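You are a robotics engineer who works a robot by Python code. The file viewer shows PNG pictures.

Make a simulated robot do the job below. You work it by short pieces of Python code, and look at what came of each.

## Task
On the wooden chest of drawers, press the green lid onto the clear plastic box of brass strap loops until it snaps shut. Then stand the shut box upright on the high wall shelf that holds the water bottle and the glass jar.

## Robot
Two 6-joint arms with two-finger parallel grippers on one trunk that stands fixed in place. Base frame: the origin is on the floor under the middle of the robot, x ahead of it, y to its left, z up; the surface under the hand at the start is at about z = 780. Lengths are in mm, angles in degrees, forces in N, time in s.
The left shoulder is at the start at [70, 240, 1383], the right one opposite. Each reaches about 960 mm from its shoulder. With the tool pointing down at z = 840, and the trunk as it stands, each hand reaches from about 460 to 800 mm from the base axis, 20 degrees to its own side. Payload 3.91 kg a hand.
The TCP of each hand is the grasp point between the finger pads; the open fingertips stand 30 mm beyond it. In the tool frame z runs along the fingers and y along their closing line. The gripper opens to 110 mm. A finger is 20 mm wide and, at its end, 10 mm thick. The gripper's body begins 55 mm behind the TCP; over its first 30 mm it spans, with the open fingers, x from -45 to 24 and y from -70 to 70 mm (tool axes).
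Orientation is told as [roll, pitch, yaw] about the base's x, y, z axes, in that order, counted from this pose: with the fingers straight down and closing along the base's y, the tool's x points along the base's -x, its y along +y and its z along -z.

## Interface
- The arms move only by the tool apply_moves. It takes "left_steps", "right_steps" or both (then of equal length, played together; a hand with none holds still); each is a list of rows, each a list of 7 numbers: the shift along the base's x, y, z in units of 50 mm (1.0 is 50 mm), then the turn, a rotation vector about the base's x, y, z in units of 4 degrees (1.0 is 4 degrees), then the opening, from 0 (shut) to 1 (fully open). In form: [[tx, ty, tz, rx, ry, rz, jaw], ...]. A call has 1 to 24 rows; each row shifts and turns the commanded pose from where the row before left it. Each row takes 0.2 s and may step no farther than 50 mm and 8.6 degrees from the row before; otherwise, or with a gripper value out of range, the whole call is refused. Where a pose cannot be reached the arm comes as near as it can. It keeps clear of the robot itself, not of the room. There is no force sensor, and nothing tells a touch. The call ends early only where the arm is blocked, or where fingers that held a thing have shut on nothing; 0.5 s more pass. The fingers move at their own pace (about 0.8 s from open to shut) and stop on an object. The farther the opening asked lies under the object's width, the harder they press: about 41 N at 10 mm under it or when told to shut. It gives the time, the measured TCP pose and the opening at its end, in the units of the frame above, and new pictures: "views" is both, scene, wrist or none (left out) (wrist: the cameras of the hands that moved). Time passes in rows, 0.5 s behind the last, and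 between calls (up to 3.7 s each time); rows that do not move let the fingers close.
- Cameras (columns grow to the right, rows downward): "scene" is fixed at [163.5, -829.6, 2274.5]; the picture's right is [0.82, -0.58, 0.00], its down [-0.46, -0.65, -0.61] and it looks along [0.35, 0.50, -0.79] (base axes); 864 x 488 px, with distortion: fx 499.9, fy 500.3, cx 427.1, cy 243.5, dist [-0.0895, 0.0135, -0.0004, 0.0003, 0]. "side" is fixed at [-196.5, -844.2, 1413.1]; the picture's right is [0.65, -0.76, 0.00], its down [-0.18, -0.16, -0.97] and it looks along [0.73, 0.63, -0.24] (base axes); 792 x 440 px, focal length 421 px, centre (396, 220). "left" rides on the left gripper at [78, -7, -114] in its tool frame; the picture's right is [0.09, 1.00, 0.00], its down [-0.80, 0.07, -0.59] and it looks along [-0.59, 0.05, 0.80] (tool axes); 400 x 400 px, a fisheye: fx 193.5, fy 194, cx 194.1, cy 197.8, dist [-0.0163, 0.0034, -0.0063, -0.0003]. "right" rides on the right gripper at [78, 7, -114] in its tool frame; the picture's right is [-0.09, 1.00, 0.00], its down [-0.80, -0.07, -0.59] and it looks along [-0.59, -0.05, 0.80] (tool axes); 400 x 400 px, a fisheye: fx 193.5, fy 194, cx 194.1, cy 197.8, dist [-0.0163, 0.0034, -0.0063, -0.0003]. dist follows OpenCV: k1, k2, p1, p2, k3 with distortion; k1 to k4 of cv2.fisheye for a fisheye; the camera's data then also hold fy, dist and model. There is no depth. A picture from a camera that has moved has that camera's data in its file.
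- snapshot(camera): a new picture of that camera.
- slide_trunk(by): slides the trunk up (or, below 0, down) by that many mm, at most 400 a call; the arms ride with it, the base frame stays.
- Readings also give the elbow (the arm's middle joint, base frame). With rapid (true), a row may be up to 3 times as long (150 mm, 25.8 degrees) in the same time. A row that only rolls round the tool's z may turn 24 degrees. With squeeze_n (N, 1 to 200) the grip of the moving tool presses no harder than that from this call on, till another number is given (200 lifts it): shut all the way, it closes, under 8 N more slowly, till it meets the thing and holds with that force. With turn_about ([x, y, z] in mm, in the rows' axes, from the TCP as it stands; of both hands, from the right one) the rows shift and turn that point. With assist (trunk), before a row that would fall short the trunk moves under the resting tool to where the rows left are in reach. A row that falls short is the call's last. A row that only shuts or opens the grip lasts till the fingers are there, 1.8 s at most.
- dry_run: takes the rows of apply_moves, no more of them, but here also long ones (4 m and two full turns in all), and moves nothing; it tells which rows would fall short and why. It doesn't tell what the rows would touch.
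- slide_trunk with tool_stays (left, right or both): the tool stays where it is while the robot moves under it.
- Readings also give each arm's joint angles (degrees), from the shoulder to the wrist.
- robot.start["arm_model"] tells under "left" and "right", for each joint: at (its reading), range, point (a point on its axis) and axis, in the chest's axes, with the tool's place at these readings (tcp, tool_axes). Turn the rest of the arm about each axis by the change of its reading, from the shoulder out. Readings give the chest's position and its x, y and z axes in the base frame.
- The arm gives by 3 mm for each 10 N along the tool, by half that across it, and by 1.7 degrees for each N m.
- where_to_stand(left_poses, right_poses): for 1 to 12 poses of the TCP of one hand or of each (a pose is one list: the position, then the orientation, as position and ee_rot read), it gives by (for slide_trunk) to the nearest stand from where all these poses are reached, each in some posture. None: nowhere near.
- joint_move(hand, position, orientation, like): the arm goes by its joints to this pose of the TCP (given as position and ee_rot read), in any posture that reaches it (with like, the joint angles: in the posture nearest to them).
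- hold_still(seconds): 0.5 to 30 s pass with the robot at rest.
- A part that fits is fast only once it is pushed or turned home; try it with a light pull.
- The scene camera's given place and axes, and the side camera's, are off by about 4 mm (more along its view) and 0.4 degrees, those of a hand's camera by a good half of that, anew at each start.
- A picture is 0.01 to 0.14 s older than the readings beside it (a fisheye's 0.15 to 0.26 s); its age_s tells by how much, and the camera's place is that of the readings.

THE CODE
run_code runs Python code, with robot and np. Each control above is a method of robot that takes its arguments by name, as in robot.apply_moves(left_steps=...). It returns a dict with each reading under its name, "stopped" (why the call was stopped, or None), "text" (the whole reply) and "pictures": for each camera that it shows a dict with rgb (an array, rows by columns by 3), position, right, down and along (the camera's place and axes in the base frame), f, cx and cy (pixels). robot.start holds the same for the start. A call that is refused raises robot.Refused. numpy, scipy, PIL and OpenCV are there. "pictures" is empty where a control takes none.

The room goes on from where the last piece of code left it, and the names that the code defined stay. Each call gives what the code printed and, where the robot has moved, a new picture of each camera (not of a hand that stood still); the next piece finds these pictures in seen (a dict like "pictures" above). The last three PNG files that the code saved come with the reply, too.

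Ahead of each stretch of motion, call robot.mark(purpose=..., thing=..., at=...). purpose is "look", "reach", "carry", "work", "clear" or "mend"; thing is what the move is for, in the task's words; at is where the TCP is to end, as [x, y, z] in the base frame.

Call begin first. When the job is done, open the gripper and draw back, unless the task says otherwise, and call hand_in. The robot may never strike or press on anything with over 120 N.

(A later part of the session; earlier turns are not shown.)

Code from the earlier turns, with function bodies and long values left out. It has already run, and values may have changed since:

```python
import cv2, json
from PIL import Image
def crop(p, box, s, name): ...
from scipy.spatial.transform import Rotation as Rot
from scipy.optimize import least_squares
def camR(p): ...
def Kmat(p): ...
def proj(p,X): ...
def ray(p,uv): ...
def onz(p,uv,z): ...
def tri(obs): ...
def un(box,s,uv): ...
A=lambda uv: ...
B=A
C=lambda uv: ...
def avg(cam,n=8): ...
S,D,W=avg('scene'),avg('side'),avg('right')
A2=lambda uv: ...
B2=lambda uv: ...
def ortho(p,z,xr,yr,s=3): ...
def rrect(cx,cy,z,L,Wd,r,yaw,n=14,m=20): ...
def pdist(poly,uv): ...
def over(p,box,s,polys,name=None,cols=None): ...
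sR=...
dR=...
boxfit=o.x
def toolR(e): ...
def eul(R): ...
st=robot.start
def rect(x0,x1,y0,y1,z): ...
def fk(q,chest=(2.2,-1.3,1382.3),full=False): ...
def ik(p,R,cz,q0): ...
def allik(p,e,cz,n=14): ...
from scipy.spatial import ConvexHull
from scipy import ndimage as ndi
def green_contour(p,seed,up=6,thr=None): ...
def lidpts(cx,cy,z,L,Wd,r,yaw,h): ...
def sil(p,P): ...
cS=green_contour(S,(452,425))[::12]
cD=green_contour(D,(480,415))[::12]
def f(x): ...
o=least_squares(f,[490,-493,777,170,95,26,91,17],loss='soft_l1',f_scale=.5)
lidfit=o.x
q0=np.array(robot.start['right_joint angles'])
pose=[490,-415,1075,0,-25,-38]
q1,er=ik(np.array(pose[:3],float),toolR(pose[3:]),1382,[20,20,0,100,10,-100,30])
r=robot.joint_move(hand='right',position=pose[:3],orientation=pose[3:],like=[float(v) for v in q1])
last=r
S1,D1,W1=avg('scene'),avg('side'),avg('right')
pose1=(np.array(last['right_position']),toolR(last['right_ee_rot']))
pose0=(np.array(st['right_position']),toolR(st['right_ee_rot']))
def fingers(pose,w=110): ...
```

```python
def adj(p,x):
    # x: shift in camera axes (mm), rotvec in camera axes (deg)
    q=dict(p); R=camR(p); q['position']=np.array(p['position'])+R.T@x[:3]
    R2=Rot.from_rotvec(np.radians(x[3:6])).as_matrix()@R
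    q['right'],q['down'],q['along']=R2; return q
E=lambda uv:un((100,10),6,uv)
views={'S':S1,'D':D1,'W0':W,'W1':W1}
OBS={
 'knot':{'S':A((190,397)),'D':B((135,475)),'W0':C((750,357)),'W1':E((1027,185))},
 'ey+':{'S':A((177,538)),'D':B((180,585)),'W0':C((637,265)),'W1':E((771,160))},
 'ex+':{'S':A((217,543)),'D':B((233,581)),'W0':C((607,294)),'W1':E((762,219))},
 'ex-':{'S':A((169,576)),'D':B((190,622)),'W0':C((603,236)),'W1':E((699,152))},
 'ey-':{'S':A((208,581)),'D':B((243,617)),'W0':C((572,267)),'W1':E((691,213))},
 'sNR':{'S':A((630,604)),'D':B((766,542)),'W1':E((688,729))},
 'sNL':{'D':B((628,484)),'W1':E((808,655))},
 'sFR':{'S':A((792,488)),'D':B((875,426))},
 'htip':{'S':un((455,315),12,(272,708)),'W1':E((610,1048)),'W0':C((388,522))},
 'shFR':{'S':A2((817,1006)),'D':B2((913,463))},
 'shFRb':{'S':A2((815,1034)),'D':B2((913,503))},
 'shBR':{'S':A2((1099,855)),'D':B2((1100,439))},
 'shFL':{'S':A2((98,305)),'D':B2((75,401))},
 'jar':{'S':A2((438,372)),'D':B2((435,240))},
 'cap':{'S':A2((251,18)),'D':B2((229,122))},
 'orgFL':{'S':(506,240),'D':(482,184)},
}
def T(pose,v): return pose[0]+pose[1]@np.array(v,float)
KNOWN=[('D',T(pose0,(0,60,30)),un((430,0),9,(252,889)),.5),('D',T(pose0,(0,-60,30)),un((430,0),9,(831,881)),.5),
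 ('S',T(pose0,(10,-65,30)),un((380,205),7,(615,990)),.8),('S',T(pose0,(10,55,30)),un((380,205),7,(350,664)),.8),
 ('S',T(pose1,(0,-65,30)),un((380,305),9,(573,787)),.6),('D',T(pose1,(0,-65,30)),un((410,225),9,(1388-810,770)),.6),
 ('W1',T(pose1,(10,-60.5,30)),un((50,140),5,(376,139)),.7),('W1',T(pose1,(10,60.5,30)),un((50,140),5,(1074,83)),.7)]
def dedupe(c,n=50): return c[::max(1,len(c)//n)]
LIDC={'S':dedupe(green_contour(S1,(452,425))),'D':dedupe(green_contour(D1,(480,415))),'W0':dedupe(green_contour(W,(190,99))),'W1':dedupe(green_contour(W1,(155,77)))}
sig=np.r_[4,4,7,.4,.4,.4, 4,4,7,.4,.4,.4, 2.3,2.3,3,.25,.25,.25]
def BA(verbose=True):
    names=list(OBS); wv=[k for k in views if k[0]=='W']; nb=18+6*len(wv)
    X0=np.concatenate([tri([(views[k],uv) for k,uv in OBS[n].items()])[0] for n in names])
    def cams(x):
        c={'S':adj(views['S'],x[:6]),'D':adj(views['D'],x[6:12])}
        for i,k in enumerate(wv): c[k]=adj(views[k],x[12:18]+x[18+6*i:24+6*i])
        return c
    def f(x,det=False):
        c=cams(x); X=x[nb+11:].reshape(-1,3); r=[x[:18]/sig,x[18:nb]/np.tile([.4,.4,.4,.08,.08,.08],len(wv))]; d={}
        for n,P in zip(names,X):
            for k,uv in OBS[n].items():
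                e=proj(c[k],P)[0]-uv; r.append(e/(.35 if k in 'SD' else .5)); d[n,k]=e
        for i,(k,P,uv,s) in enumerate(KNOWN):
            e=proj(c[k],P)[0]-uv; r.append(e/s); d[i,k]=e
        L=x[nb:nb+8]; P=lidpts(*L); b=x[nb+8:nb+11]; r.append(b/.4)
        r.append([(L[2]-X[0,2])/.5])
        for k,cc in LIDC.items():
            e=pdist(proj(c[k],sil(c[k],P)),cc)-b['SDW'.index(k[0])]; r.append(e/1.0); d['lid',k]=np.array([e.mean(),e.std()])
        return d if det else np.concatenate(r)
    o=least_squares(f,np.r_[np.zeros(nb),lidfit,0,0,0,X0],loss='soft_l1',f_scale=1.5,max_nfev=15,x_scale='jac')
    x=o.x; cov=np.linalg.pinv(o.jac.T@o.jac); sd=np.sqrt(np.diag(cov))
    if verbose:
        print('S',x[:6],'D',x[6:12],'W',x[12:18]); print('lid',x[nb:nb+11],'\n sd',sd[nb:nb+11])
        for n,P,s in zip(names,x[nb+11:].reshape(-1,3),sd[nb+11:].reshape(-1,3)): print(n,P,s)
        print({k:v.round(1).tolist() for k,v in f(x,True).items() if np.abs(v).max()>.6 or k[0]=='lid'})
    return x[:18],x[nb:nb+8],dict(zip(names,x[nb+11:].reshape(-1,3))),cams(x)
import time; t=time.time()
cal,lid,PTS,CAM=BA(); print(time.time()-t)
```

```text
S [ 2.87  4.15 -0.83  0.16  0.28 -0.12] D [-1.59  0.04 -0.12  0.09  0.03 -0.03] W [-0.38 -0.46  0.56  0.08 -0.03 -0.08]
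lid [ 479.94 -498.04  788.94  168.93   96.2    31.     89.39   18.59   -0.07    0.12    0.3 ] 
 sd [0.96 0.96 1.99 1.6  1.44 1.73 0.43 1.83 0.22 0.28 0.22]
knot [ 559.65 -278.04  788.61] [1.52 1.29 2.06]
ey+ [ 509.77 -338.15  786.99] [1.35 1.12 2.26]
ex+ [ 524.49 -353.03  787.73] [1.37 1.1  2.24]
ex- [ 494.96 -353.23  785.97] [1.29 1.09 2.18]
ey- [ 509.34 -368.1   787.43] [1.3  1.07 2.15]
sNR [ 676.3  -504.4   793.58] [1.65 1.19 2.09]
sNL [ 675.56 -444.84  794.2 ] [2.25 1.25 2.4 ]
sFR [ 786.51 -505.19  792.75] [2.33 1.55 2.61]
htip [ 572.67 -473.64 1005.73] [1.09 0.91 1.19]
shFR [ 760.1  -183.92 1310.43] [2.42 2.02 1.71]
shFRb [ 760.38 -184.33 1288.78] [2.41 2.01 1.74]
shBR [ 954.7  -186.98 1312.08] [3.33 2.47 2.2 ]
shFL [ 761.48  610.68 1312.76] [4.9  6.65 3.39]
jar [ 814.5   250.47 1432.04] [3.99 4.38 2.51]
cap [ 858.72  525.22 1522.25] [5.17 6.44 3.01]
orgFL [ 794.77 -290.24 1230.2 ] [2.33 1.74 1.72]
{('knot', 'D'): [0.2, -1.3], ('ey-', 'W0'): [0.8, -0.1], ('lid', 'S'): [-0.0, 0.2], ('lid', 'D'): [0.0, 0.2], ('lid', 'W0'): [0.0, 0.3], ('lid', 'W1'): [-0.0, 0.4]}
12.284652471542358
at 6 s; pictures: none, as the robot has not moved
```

```python
import inspect
def BA(verbose=True,L0=None):
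    names=list(OBS); wv=[k for k in views if k[0]=='W']; nb=18+6*len(wv)
    X0=np.concatenate([tri([(views[k],uv) for k,uv in OBS[n].items()])[0] for n in names])
    def cams(x):
        c={'S':adj(views['S'],x[:6]),'D':adj(views['D'],x[6:12])}
        for i,k in enumerate(wv): c[k]=adj(views[k],x[12:18]+x[18+6*i:24+6*i])
        return c
    def f(x,det=False):
        c=cams(x); X=x[nb+11:].reshape(-1,3); r=[x[:18]/sig,x[18:nb]/np.tile([.4,.4,.4,.08,.08,.08],len(wv))]; d={}
        for n,P in zip(names,X):
            for k,uv in OBS[n].items():
                e=proj(c[k],P)[0]-uv; r.append(e/(.35 if k in 'SD' else .5)); d[n,k]=e
        for i,(k,P,uv,s) in enumerate(KNOWN):
            e=proj(c[k],P)[0]-uv; r.append(e/s); d[i,k]=e
        L=x[nb:nb+8]; P=lidpts(*L); b=x[nb+8:nb+11]; r.append(b/.4)
        for k,cc in LIDC.items():
            e=pdist(proj(c[k],sil(c[k],P)),cc)-b['SDW'.index(k[0])]; r.append(e/1.0); d['lid',k]=np.array([e.mean(),e.std()])
        return d if det else np.concatenate(r)
    o=least_squares(f,np.r_[np.zeros(nb),lid,0,0,0,X0],loss='soft_l1',f_scale=1.5,max_nfev=12,x_scale='jac')
    x=o.x; cov=np.linalg.pinv(o.jac.T@o.jac); sd=np.sqrt(np.diag(cov))
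    if verbose:
        print('S',x[:6],'D',x[6:12],'W',x[12:18]); print('lid',x[nb:nb+11],'\n sd',sd[nb:nb+11])
        for n,P,s in zip(names,x[nb+11:].reshape(-1,3),sd[nb+11:].reshape(-1,3)): print(n,P,s)
        print({k:v.round(1).tolist() for k,v in f(x,True).items() if np.abs(v).max()>.6 or k[0]=='lid'})
    return x[:18],x[nb:nb+8],dict(zip(names,x[nb+11:].reshape(-1,3))),cams(x)
cal,lid,PTS,CAM=BA()
def gam(p,g=.55):
    q=dict(p); q['rgb']=255*(np.array(p['rgb'])/255.)**g; return q
over(gam(W1),(105,25,215,125),10,[],'a.png')
```

```text
S [-0.77  3.65 -7.17  0.09  0.1  -0.18] D [-1.67  0.72 -0.7   0.07  0.02  0.02] W [-0.38 -0.43  0.3   0.13 -0.01 -0.21]
lid [ 480.49 -498.12  789.68  169.83   97.2    31.69   89.4    16.54   -0.08    0.03    0.35] 
 sd [0.96 0.97 2.   1.61 1.46 1.72 0.44 1.86 0.22 0.27 0.22]
knot [ 564.02 -275.34  780.91] [1.71 1.4  2.67]
ey+ [ 511.02 -337.71  785.63] [1.36 1.13 2.28]
ex+ [ 525.76 -352.67  786.41] [1.39 1.11 2.26]
ex- [ 496.11 -352.85  784.66] [1.3 1.1 2.2]
ey- [ 510.49 -367.81  786.16] [1.31 1.08 2.17]
sNR [ 677.8  -504.71  792.62] [1.68 1.18 2.12]
sNL [ 676.87 -444.93  793.35] [2.26 1.24 2.41]
sFR [ 788.92 -505.39  791.38] [2.47 1.58 2.68]
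htip [ 573.28 -473.91 1005.62] [1.1  0.92 1.21]
shFR [ 763.49 -181.67 1310.01] [2.55 2.11 1.73]
shFRb [ 763.76 -182.11 1288.26] [2.54 2.1  1.75]
shBR [ 959.77 -184.68 1311.65] [3.52 2.55 2.23]
shFL [ 767.47  619.81 1311.73] [5.06 6.99 3.44]
jar [ 819.76  256.51 1432.02] [4.16 4.62 2.55]
cap [ 865.15  533.97 1522.76] [5.37 6.77 3.08]
orgFL [ 798.03 -288.85 1229.56] [2.44 1.78 1.73]
{('ey-', 'W0'): [0.7, -0.1], (3, 'S'): [0.3, 0.7], ('lid', 'S'): [-0.0, 0.2], ('lid', 'D'): [0.0, 0.2], ('lid', 'W0'): [0.1, 0.3], ('lid', 'W1'): [-0.0, 0.3]}
at 6 s; pictures: a.png
```

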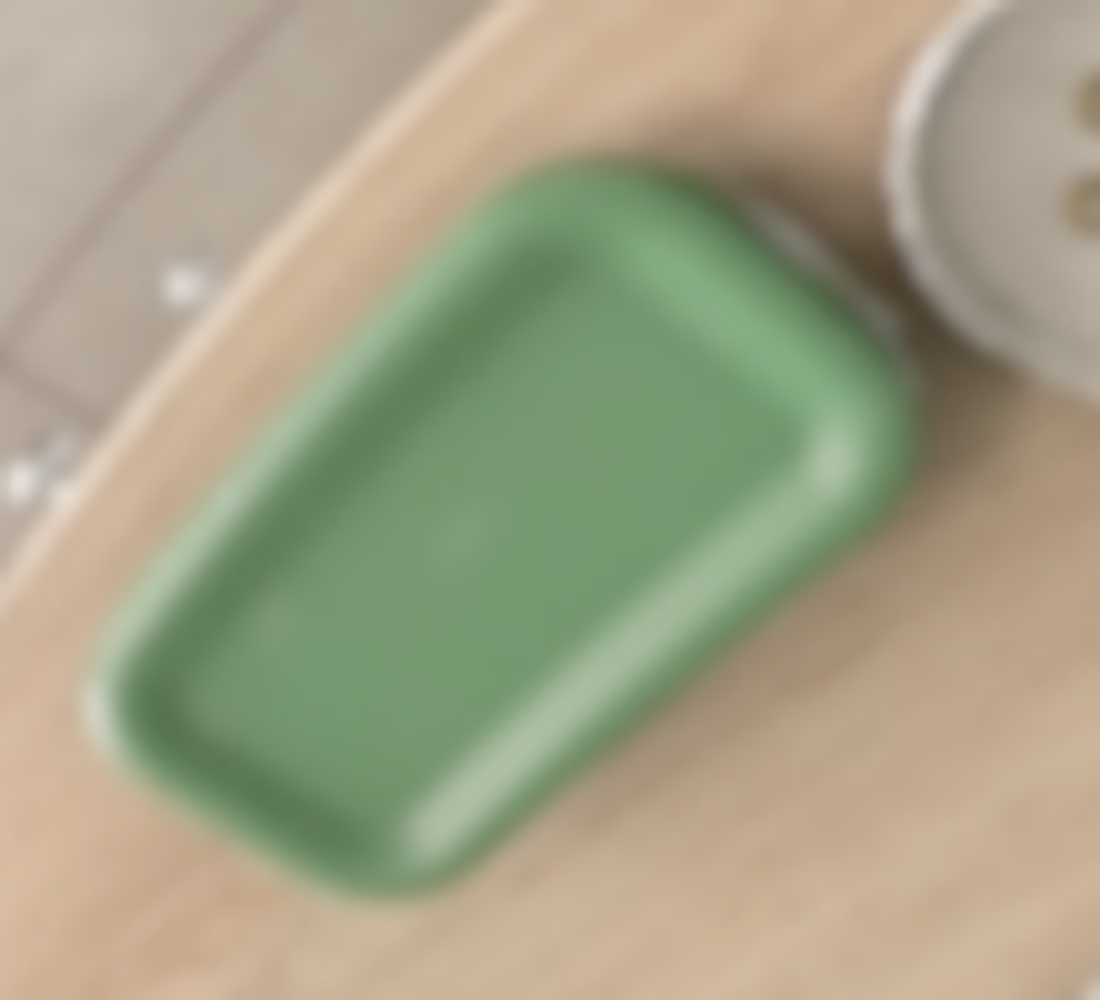

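```python
from scipy.interpolate import PchipInterpolator, CubicSpline
def plan(way,n,ease=True):
    way=np.array(way,float)
    d=np.maximum(np.linalg.norm(np.diff(way[:,:3],axis=0),axis=1)/50,np.linalg.norm(np.diff(way[:,3:6],axis=0),axis=1)/8.6)
    s=np.r_[0,np.cumsum(d)]; s/=s[-1]; F=PchipInterpolator(s,way)
    if ease:
        k=max(1,min(3,n//3)); v=np.minimum(np.minimum(np.arange(1,n+1),np.arange(n,0,-1))/(k+1),1.)
    else: v=np.ones(n)
    return F(np.r_[0,np.cumsum(v)]/v.sum())
def rows_of(P,jaw):
    out=[]; jaw=np.broadcast_to(jaw,len(P)-1)
    for a,b,j in zip(P[:-1],P[1:],jaw):
        rv=Rot.from_matrix(toolR(b[3:6])@toolR(a[3:6]).T).as_rotvec(degrees=True)
        out.append([float(v) for v in np.r_[(b[:3]-a[:3])/50,rv/4,j]])
    return out
def boxpts(x0,x1,y0,y1,z0,z1,st=8):
    g=np.meshgrid(*[np.linspace(a,b,max(2,int((b-a)/st)+1)) for a,b in ((x0,x1),(y0,y1),(z0,z1))]); return np.c_[g[0].ravel(),g[1].ravel(),g[2].ravel()]
def handpts(w=110):
    return np.vstack([boxpts(-10,10,w/2,w/2+15,-65,30),boxpts(-10,10,-w/2-15,-w/2,-65,30),boxpts(-45,24,-60,60,-105,-55),boxpts(-40,40,-52,52,-230,-105),boxpts(24,95,-15,29,-135,-95)])
def seg(P,a,b):
    a,b=np.array(a,float),np.array(b,float); t=np.clip((P-a)@(b-a)/((b-a)@(b-a)),0,1); return np.linalg.norm(P-a-t[:,None]*(b-a),axis=1)
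def bx(P,lo,hi): return np.linalg.norm(np.maximum(np.maximum(np.array(lo)-P,P-np.array(hi)),0),axis=1)
def clear(P,extra=None,w=110):
    H=handpts(w)
    if extra is not None: H=np.vstack([H,extra])
    res={}
    for q in P:
        X=H@toolR(q[3:6]).T+q[:3]
        d={'grip':(seg(X,(573,-474,1006),(642,-474,922))-14).min(),'rod':(seg(X,(642,-474,922),(700,-474,855))-6).min(),
           'press':min(bx(X,(690,-487,780),(790,-462,865)).min(),bx(X,(745,-500,780),(800,-450,865)).min(),bx(X,(665,-517,780),(802,-432,795)).min()),
           'dish':bx(X,(462,-402,780),(560,-304,805)).min(),'org':bx(X,(797,-815,1055),(965,-283,1232)).min(),'shelf':bx(X,(762,-186,1286),(965,620,1312)).min(),
           'bracket':bx(X,(800,-100,1130),(965,-40,1290)).min()}
        for k,v in d.items(): res[k]=round(min(res.get(k,1e9),v))
    return res
def joints(P,q):
    for p in P:
        q,er=ik(p[:3],toolR(p[3:6]),last['chest position'][2],q); print(p.round(0),q.round(0),round(er,1))
cur=np.array([490,-415,1075,0,-25,-38.])
P=plan([cur,[482,-420,975,0,-37,-68],[480.5,-458,865,0,-45,-90.6]],11)
print(clear(P)); rows=rows_of(P,1.0); print(robot.dry_run(right_steps=rows)['text'])
```

```text
{'grip': 49, 'rod': 87, 'press': 122, 'dish': 60, 'org': 245, 'shelf': 313, 'bracket': 337}
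every row is in reach
at 6 s; pictures: scene, side
```

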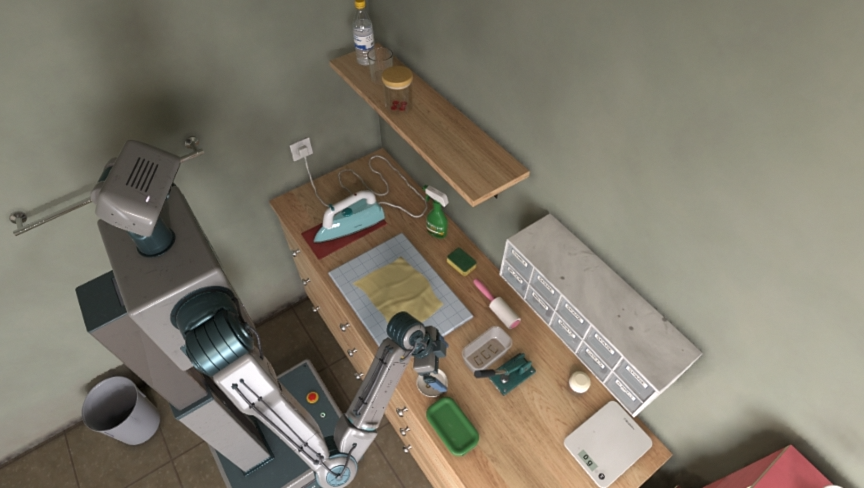

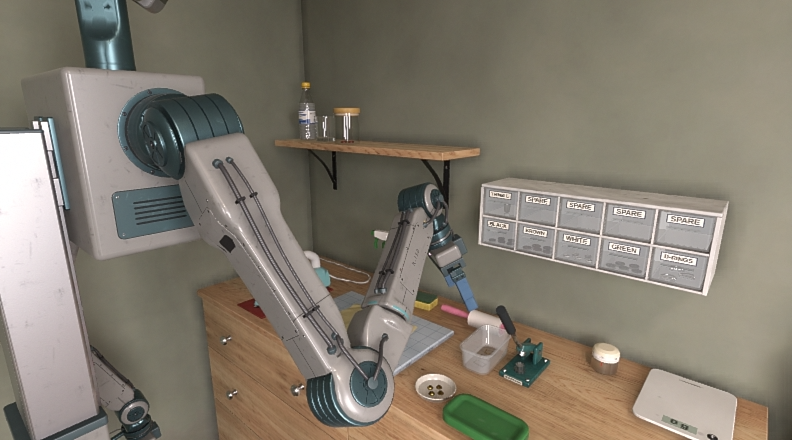

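```python
def f(x):
    P=rrect(*x); return np.r_[pdist(proj(CAM['S'],P),np.array(sR)),pdist(proj(CAM['D'],P),np.array(dR))]
o=least_squares(f,boxfit); print(o.x,np.round(o.fun,1)); box=o.x
for t in (35,40,45):
    print(t,clear([np.array([box[0]-17,box[1]-1.5,box[2]+22,0,-t,box[6]])],w=96),clear([np.array([box[0]-17,box[1]-1.5,box[2]+22,0,-t,box[6]])],w=110))
print(clear([np.array([480.5,-481,815,0,-45,-90.6])]))
over(CAM['W1'],(225,75,315,165),12,[rrect(*box)],'a.png')
over(CAM['S'],(455,315,530,385),12,[rrect(*box)],'b.png')
```

```text
[ 708.65 -373.89  836.17  167.1    88.61   25.52    4.81] [-0.5  0.1 -0.  -0.3  0.1 -0.4 -0.6 -0.1  0.3  0.4 -0.1 -0.3 -0.4 -0.6 -0.2 -0.1  0.1  0.4  0.5  0.7  0.8 -0.3 -0.1 -0.   0.8  0.9  0.5 -0.1]
35 {'grip': 19, 'rod': 26, 'press': 23, 'dish': 77, 'org': 150, 'shelf': 313, 'bracket': 303} {'grip': 18, 'rod': 19, 'press': 16, 'dish': 77, 'org': 150, 'shelf': 313, 'bracket': 303}
40 {'grip': 19, 'rod': 26, 'press': 23, 'dish': 65, 'org': 158, 'shelf': 331, 'bracket': 309} {'grip': 18, 'rod': 19, 'press': 16, 'dish': 65, 'org': 158, 'shelf': 331, 'bracket': 309}
45 {'grip': 19, 'rod': 26, 'press': 23, 'dish': 53, 'org': 165, 'shelf': 349, 'bracket': 316} {'grip': 18, 'rod': 19, 'press': 16, 'dish': 53, 'org': 165, 'shelf': 349, 'bracket': 316}
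{'grip': 72, 'rod': 98, 'press': 115, 'dish': 10, 'org': 268, 'shelf': 396, 'bracket': 373}
at 6 s; pictures: a.png, b.png
```

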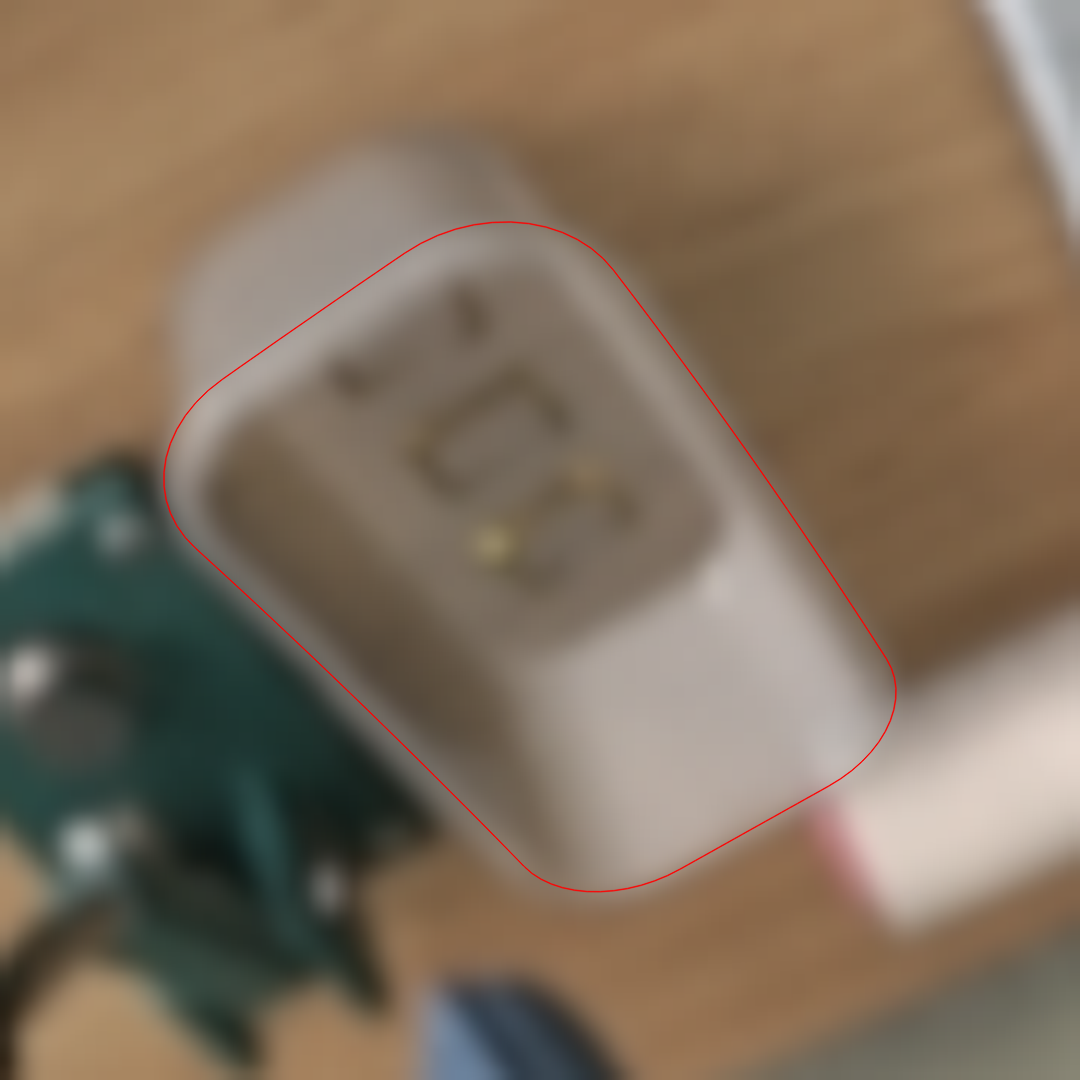

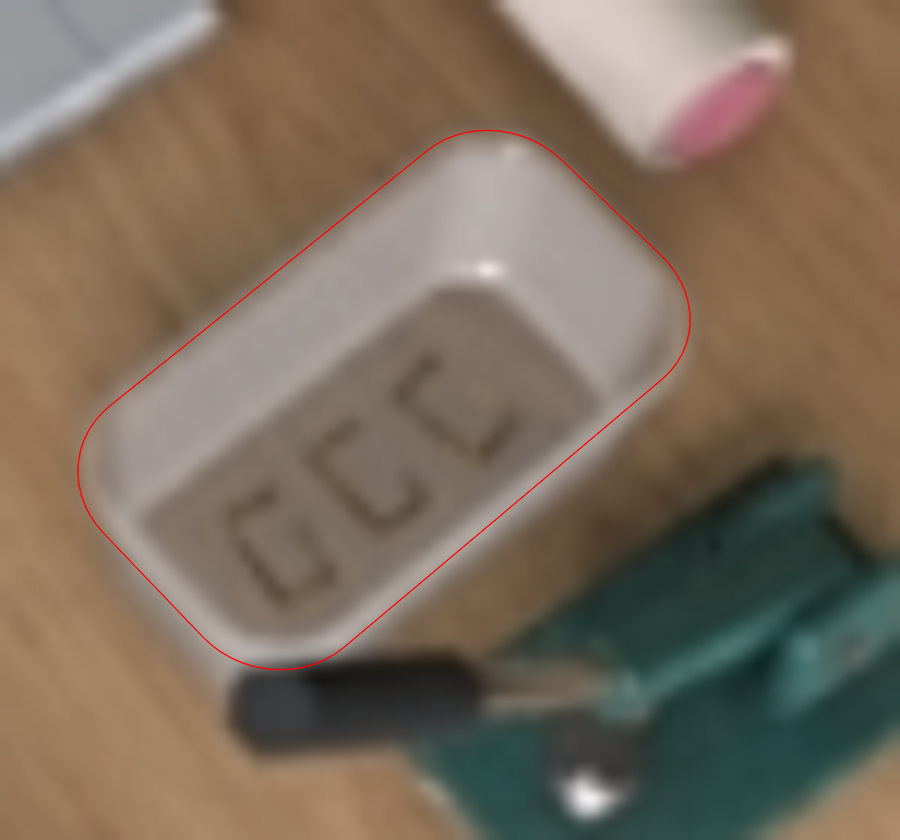

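```python
def go(P,jaw,**kw):
    global cur,last
    r=robot.apply_moves(right_steps=rows_of(P,jaw),**kw); last=r; cur=np.array(P[-1][:6])
    print('stopped',r['stopped'],'| cmd',cur,'| meas',r['right_position'],r['right_ee_rot'],'w',r['right_grip_width'],'q',r['right_joint angles'],'chest',r['chest position'])
    if r['stopped']: print(r['text'])
    return r
def nowpose(): return (np.array(last['right_position']),toolR(last['right_ee_rot']))
P=plan([cur,[482,-420,975,0,-36,-68],[480.5,-460,865,0,-43,-90.6]],11)
print(clear(P))
robot.mark(purpose='reach',thing='green lid',at=[480.5,-481,816])
r=go(P,1.0)
S2,D2,W2=avg('scene'),avg('side'),avg('right'); pose2=nowpose()
cS_=lambda p:adj(p,cal[:6]); cD_=lambda p:adj(p,cal[6:12]); cW_=lambda p:adj(p,cal[12:18])
over(cW_(W2),(60,0,340,240),5,[sil(cW_(W2),lidpts(*lid))],'a.png')
Image.fromarray(np.hstack([over(cS_(S2),(400,365,500,465),8,fingers(pose2)),over(cD_(D2),(430,340,540,440),8,fingers(pose2))])).save('b.png')
```

```text
{'grip': 47, 'rod': 87, 'press': 122, 'dish': 65, 'org': 245, 'shelf': 312, 'bracket': 338}
stopped None | cmd [ 480.5 -460.   865.     0.   -43.   -90.6] | meas [479.4, -459.7, 866.3] [0.0, -43.1, -90.8] w 110.2 q [4.5, 12.3, 0.0, 91.8, -31.0, -95.4, 86.6] chest [1.1, 0.2, 1382.8]
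at 8 s; pictures: scene, right, side, a.png, b.png
```

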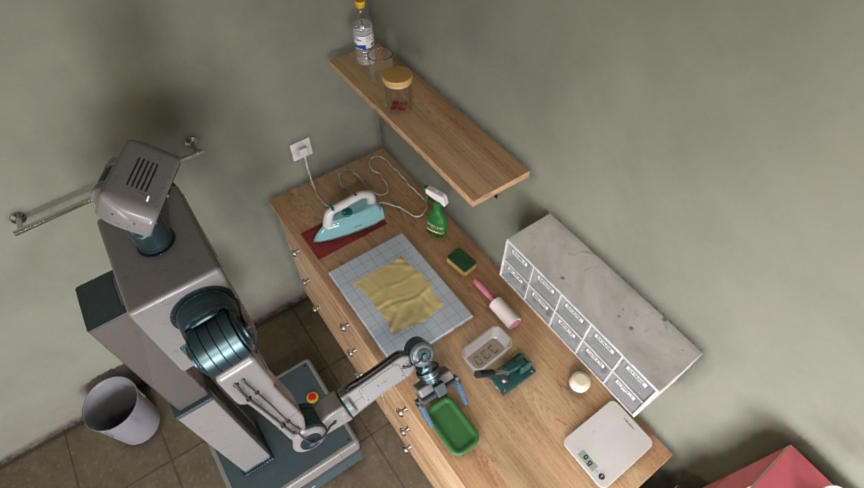

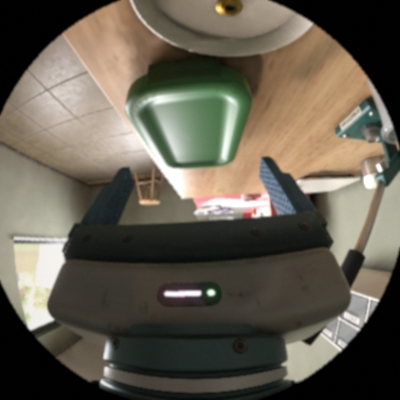

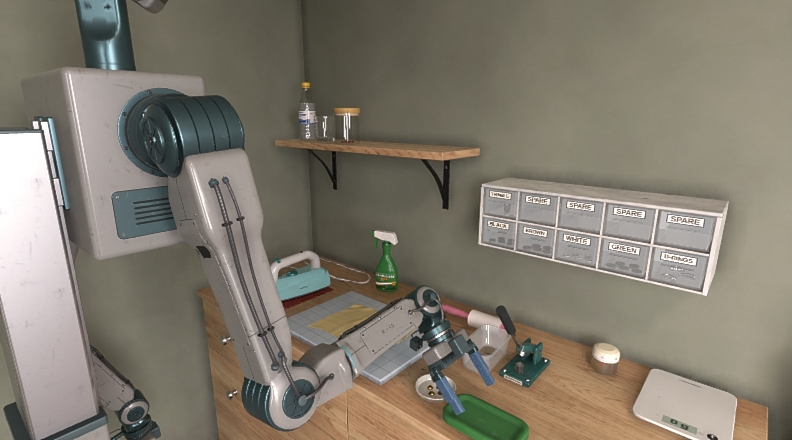

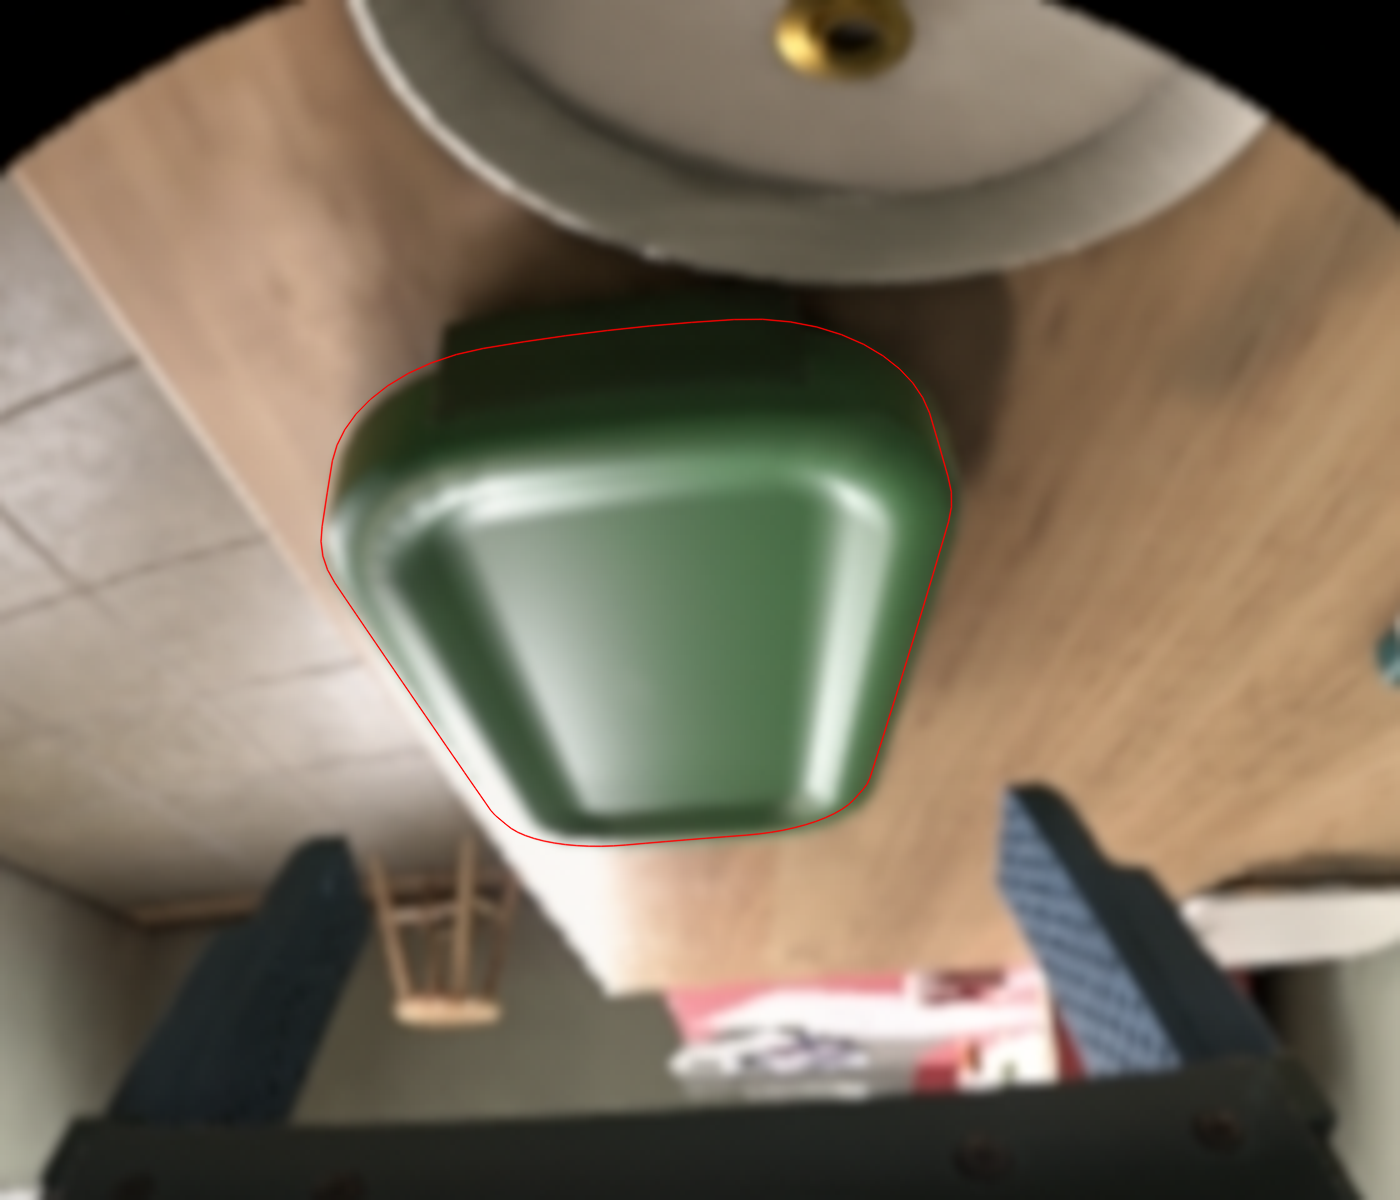

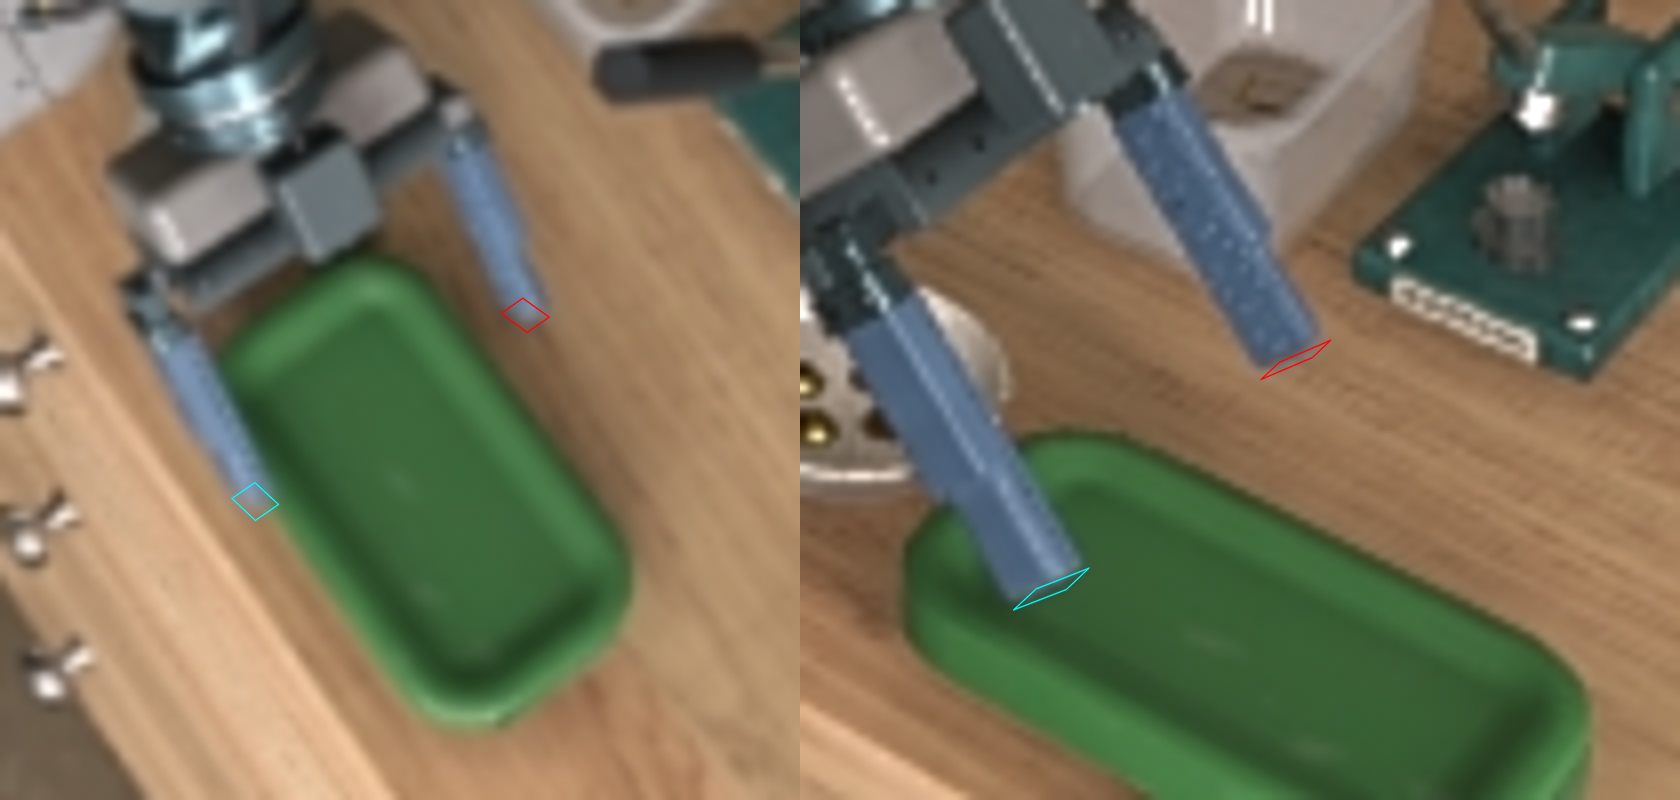

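```python
c=cW_(W2)
over(gam(c,.45),(110,35,270,180),9,[],'a.png')
G=lambda uv:un((60,0),5,uv)
print('eyelet',proj(c,PTS['ey-']),G((848,32)))
for z in (779,781,783): print(z,onz(c,[G((445,326)),G((797,292))],z))
```

```text
eyelet [[225.47   3.9 ]] (229.2, 6.0)
779 [[ 457.58 -415.99  779.  ]
 [ 508.41 -417.42  779.  ]]
781 [[ 458.14 -414.41  781.  ]
 [ 508.1  -415.82  781.  ]]
783 [[ 458.7  -412.84  783.  ]
 [ 507.78 -414.23  783.  ]]
at 8 s; pictures: a.png
```

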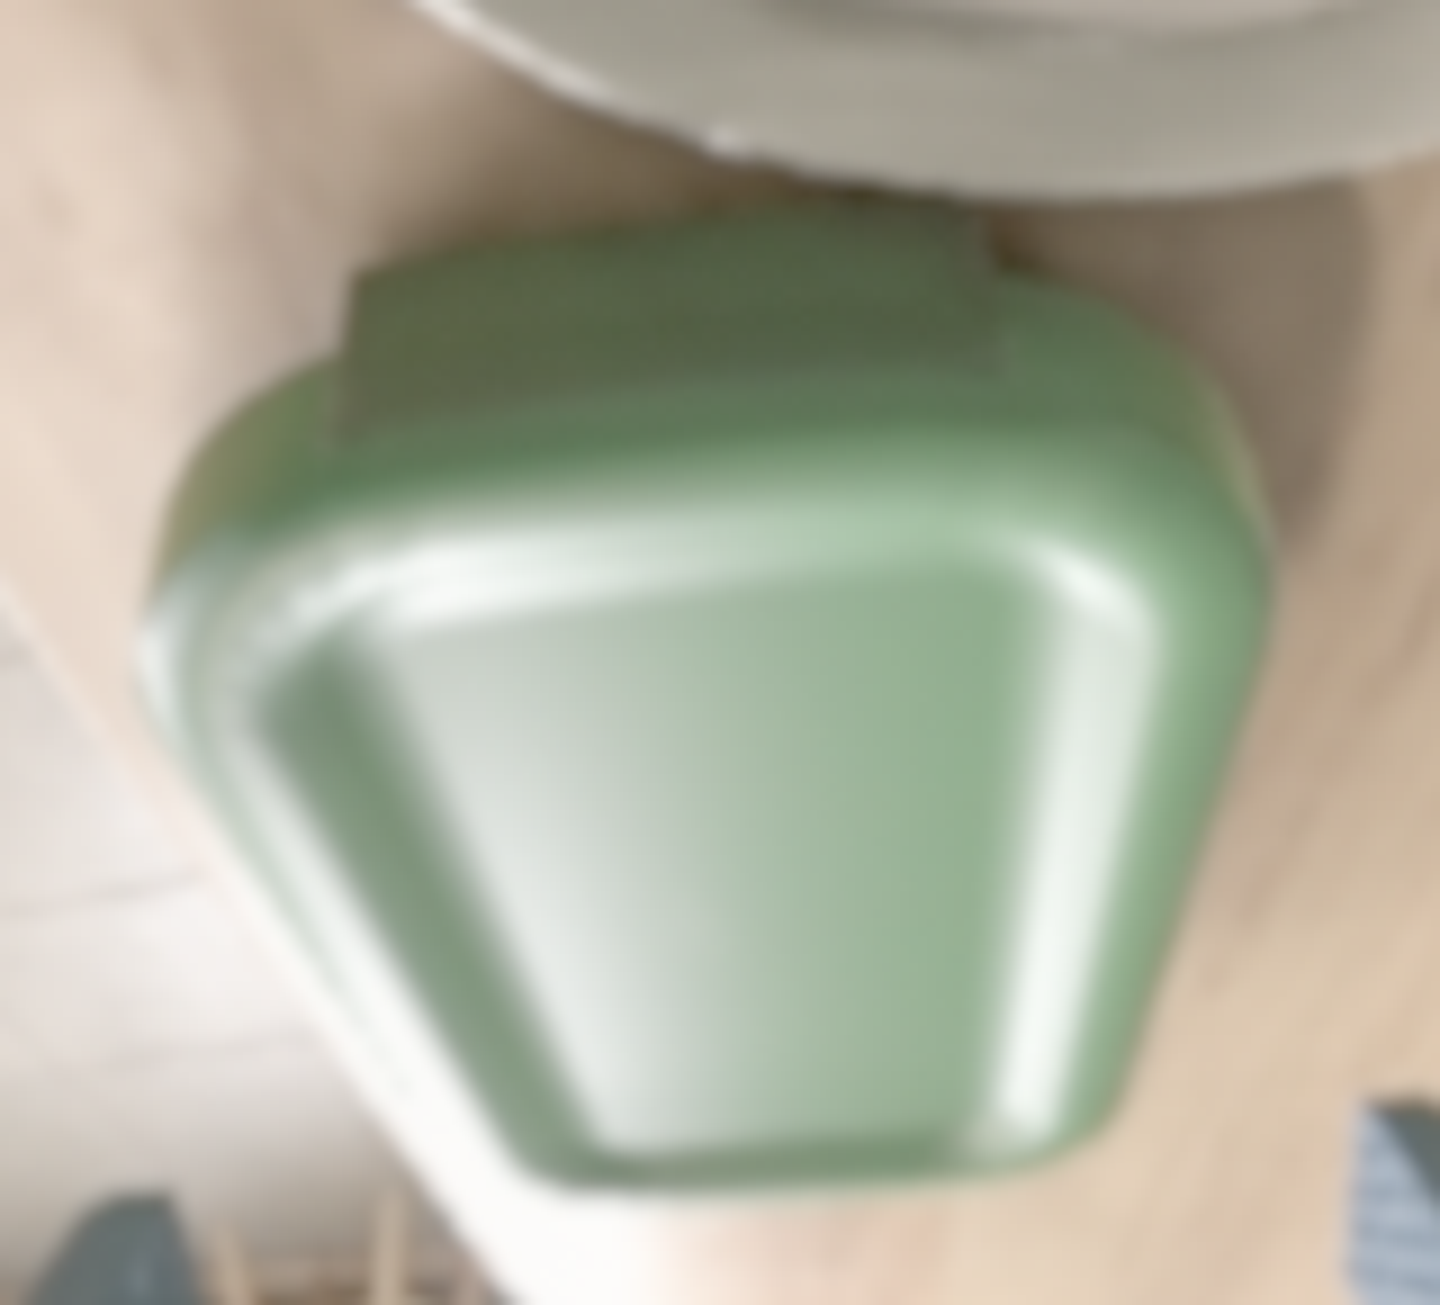

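```python
H=lambda uv:un((110,35),9,uv)
views['W2']=W2
LIDC['W2']=np.array([H(u) for u in [(320,355),(260,388),(205,435),(170,500),(152,580),(135,660),(160,720),(510,1160),(560,1190),(640,1196),(760,1190),(880,1181),(980,1172),(1060,1155),(1112,1125),(1145,1020),(1185,885),(1225,750),(1262,630),(1275,560),(1260,480),(1235,415),(1190,350),(1130,302),(1060,275),(1020,268)]])
OBS['ey-']['W2']=G((846,30))
for k,box_,s_,uv,v in (('D',(430,340),8,(1290-800,353),(0,60,29)),('D',(430,340),8,(1046-800,583),(0,-60,29)),('S',(400,365),8,(526,310),(0,60,29)),('S',(400,365),8,(255,497),(0,-60,29))):
    KNOWN.append((k,T(pose2,v),un(box_,s_,uv),.6))
cal,lid,PTS,CAM=BA()
c=CAM['W2']
for z in (779,781,783): print(z,onz(c,[H((357,272)),H((985,205))],z))
over(gam(c,.6),(110,35,270,180),7,[sil(c,lidpts(*lid))],'a.png')
```

```text
S [ 0.99  3.59 -1.51  0.18  0.18 -0.09] D [-1.08 -2.27 -0.23  0.29  0.04  0.05] W [-1.36 -0.65  0.63  0.16 -0.08 -0.12]
lid [ 480.95 -498.73  789.27  170.23   97.86   31.38   89.84   16.03    0.08    0.1     0.43] 
 sd [0.57 0.64 1.01 1.39 0.98 1.45 0.37 1.09 0.19 0.22 0.18]
knot [ 564.03 -275.87  779.62] [1.39 1.2  2.04]
ey+ [ 511.07 -338.35  784.63] [1.1  0.93 1.65]
ex+ [ 525.85 -353.29  785.42] [1.11 0.91 1.64]
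ex- [ 496.16 -353.53  783.76] [1.04 0.89 1.57]
ey- [ 510.72 -368.96  785.97] [0.74 0.71 1.29]
sNR [ 677.97 -505.13  791.83] [1.36 0.97 1.58]
sNL [ 677.7  -445.33  791.98] [1.99 1.09 1.92]
sFR [ 788.41 -505.88  790.73] [2.05 1.38 2.19]
htip [ 573.34 -474.26 1005.35] [0.97 0.8  1.12]
shFR [ 761.68 -182.92 1308.81] [2.28 1.94 1.63]
shFRb [ 761.97 -183.36 1287.12] [2.27 1.93 1.65]
shBR [ 957.26 -185.61 1310.06] [3.09 2.37 2.14]
shFL [ 764.72  616.12 1308.36] [4.65 6.22 3.14]
jar [ 817.22  253.9  1429.15] [3.78 4.09 2.42]
cap [ 862.32  530.81 1518.75] [4.92 6.01 2.91]
orgFL [ 796.33 -289.68 1228.74] [2.16 1.69 1.61]
{('ey-', 'W0'): [0.6, -0.0], (4, 'S'): [0.1, -0.6], ('lid', 'S'): [0.0, 0.2], ('lid', 'D'): [0.0, 0.2], ('lid', 'W0'): [0.1, 0.3], ('lid', 'W1'): [-0.0, 0.3], ('lid', 'W2'): [-0.0, 0.7]}
779 [[ 456.66 -416.17  779.  ]
 [ 506.92 -416.7   779.  ]]
781 [[ 457.22 -414.59  781.  ]
 [ 506.61 -415.11  781.  ]]
783 [[ 457.77 -413.02  783.  ]
 [ 506.3  -413.53  783.  ]]
at 8 s; pictures: a.png
```

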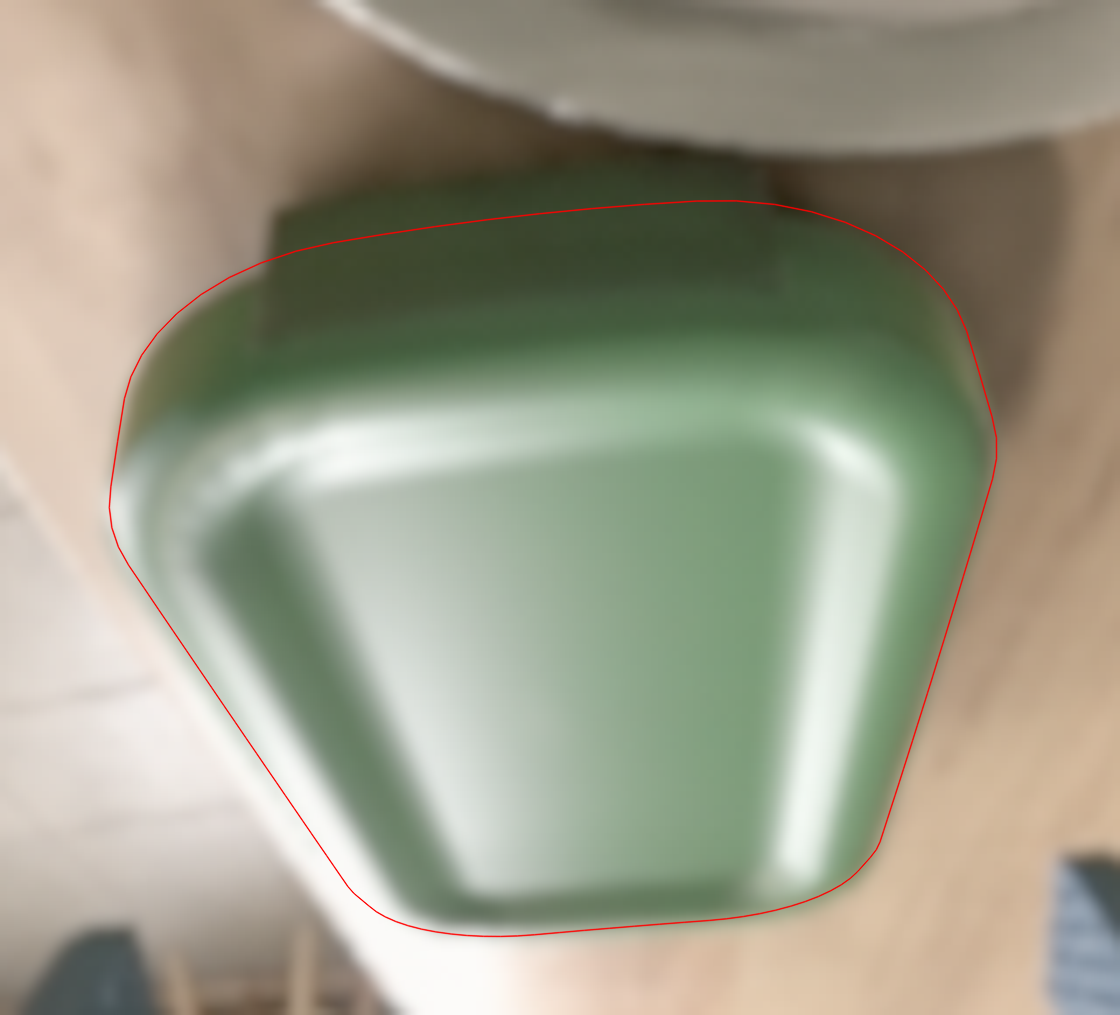

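```python
P=plan([cur,[482.2,-483.5,812.3,0,-43,-90.2]],5)
robot.mark(purpose='reach',thing='green lid',at=[482,-483.5,812])
P=np.vstack([P,P[-1]])
r=go(P,[1,1,1,1,1,0.0])
S3,D3,W3=avg('scene'),avg('side'),avg('right'); pose3=nowpose()
over(gam(cW_(W3),.7),(50,40,340,240),5,[sil(cW_(W3),lidpts(*lid))],'a.png')
w=r['right_grip_width']
Image.fromarray(np.hstack([over(cS_(S3),(400,365,500,465),8,[sil(cS_(S3),lidpts(*lid))]),over(cD_(D3),(430,340,540,440),8,[sil(cD_(D3),lidpts(*lid))])])).save('b.png')
```

```text
stopped None | cmd [ 482.2 -483.5  812.3    0.   -43.   -90.2] | meas [482.1, -482.0, 814.2] [-0.2, -43.2, -90.1] w 96.7 q [4.9, 13.6, 0.0, 82.5, -29.6, -87.3, 90.5] chest [1.1, 0.1, 1382.8]
at 11 s; pictures: scene, right, side, a.png, b.png
```

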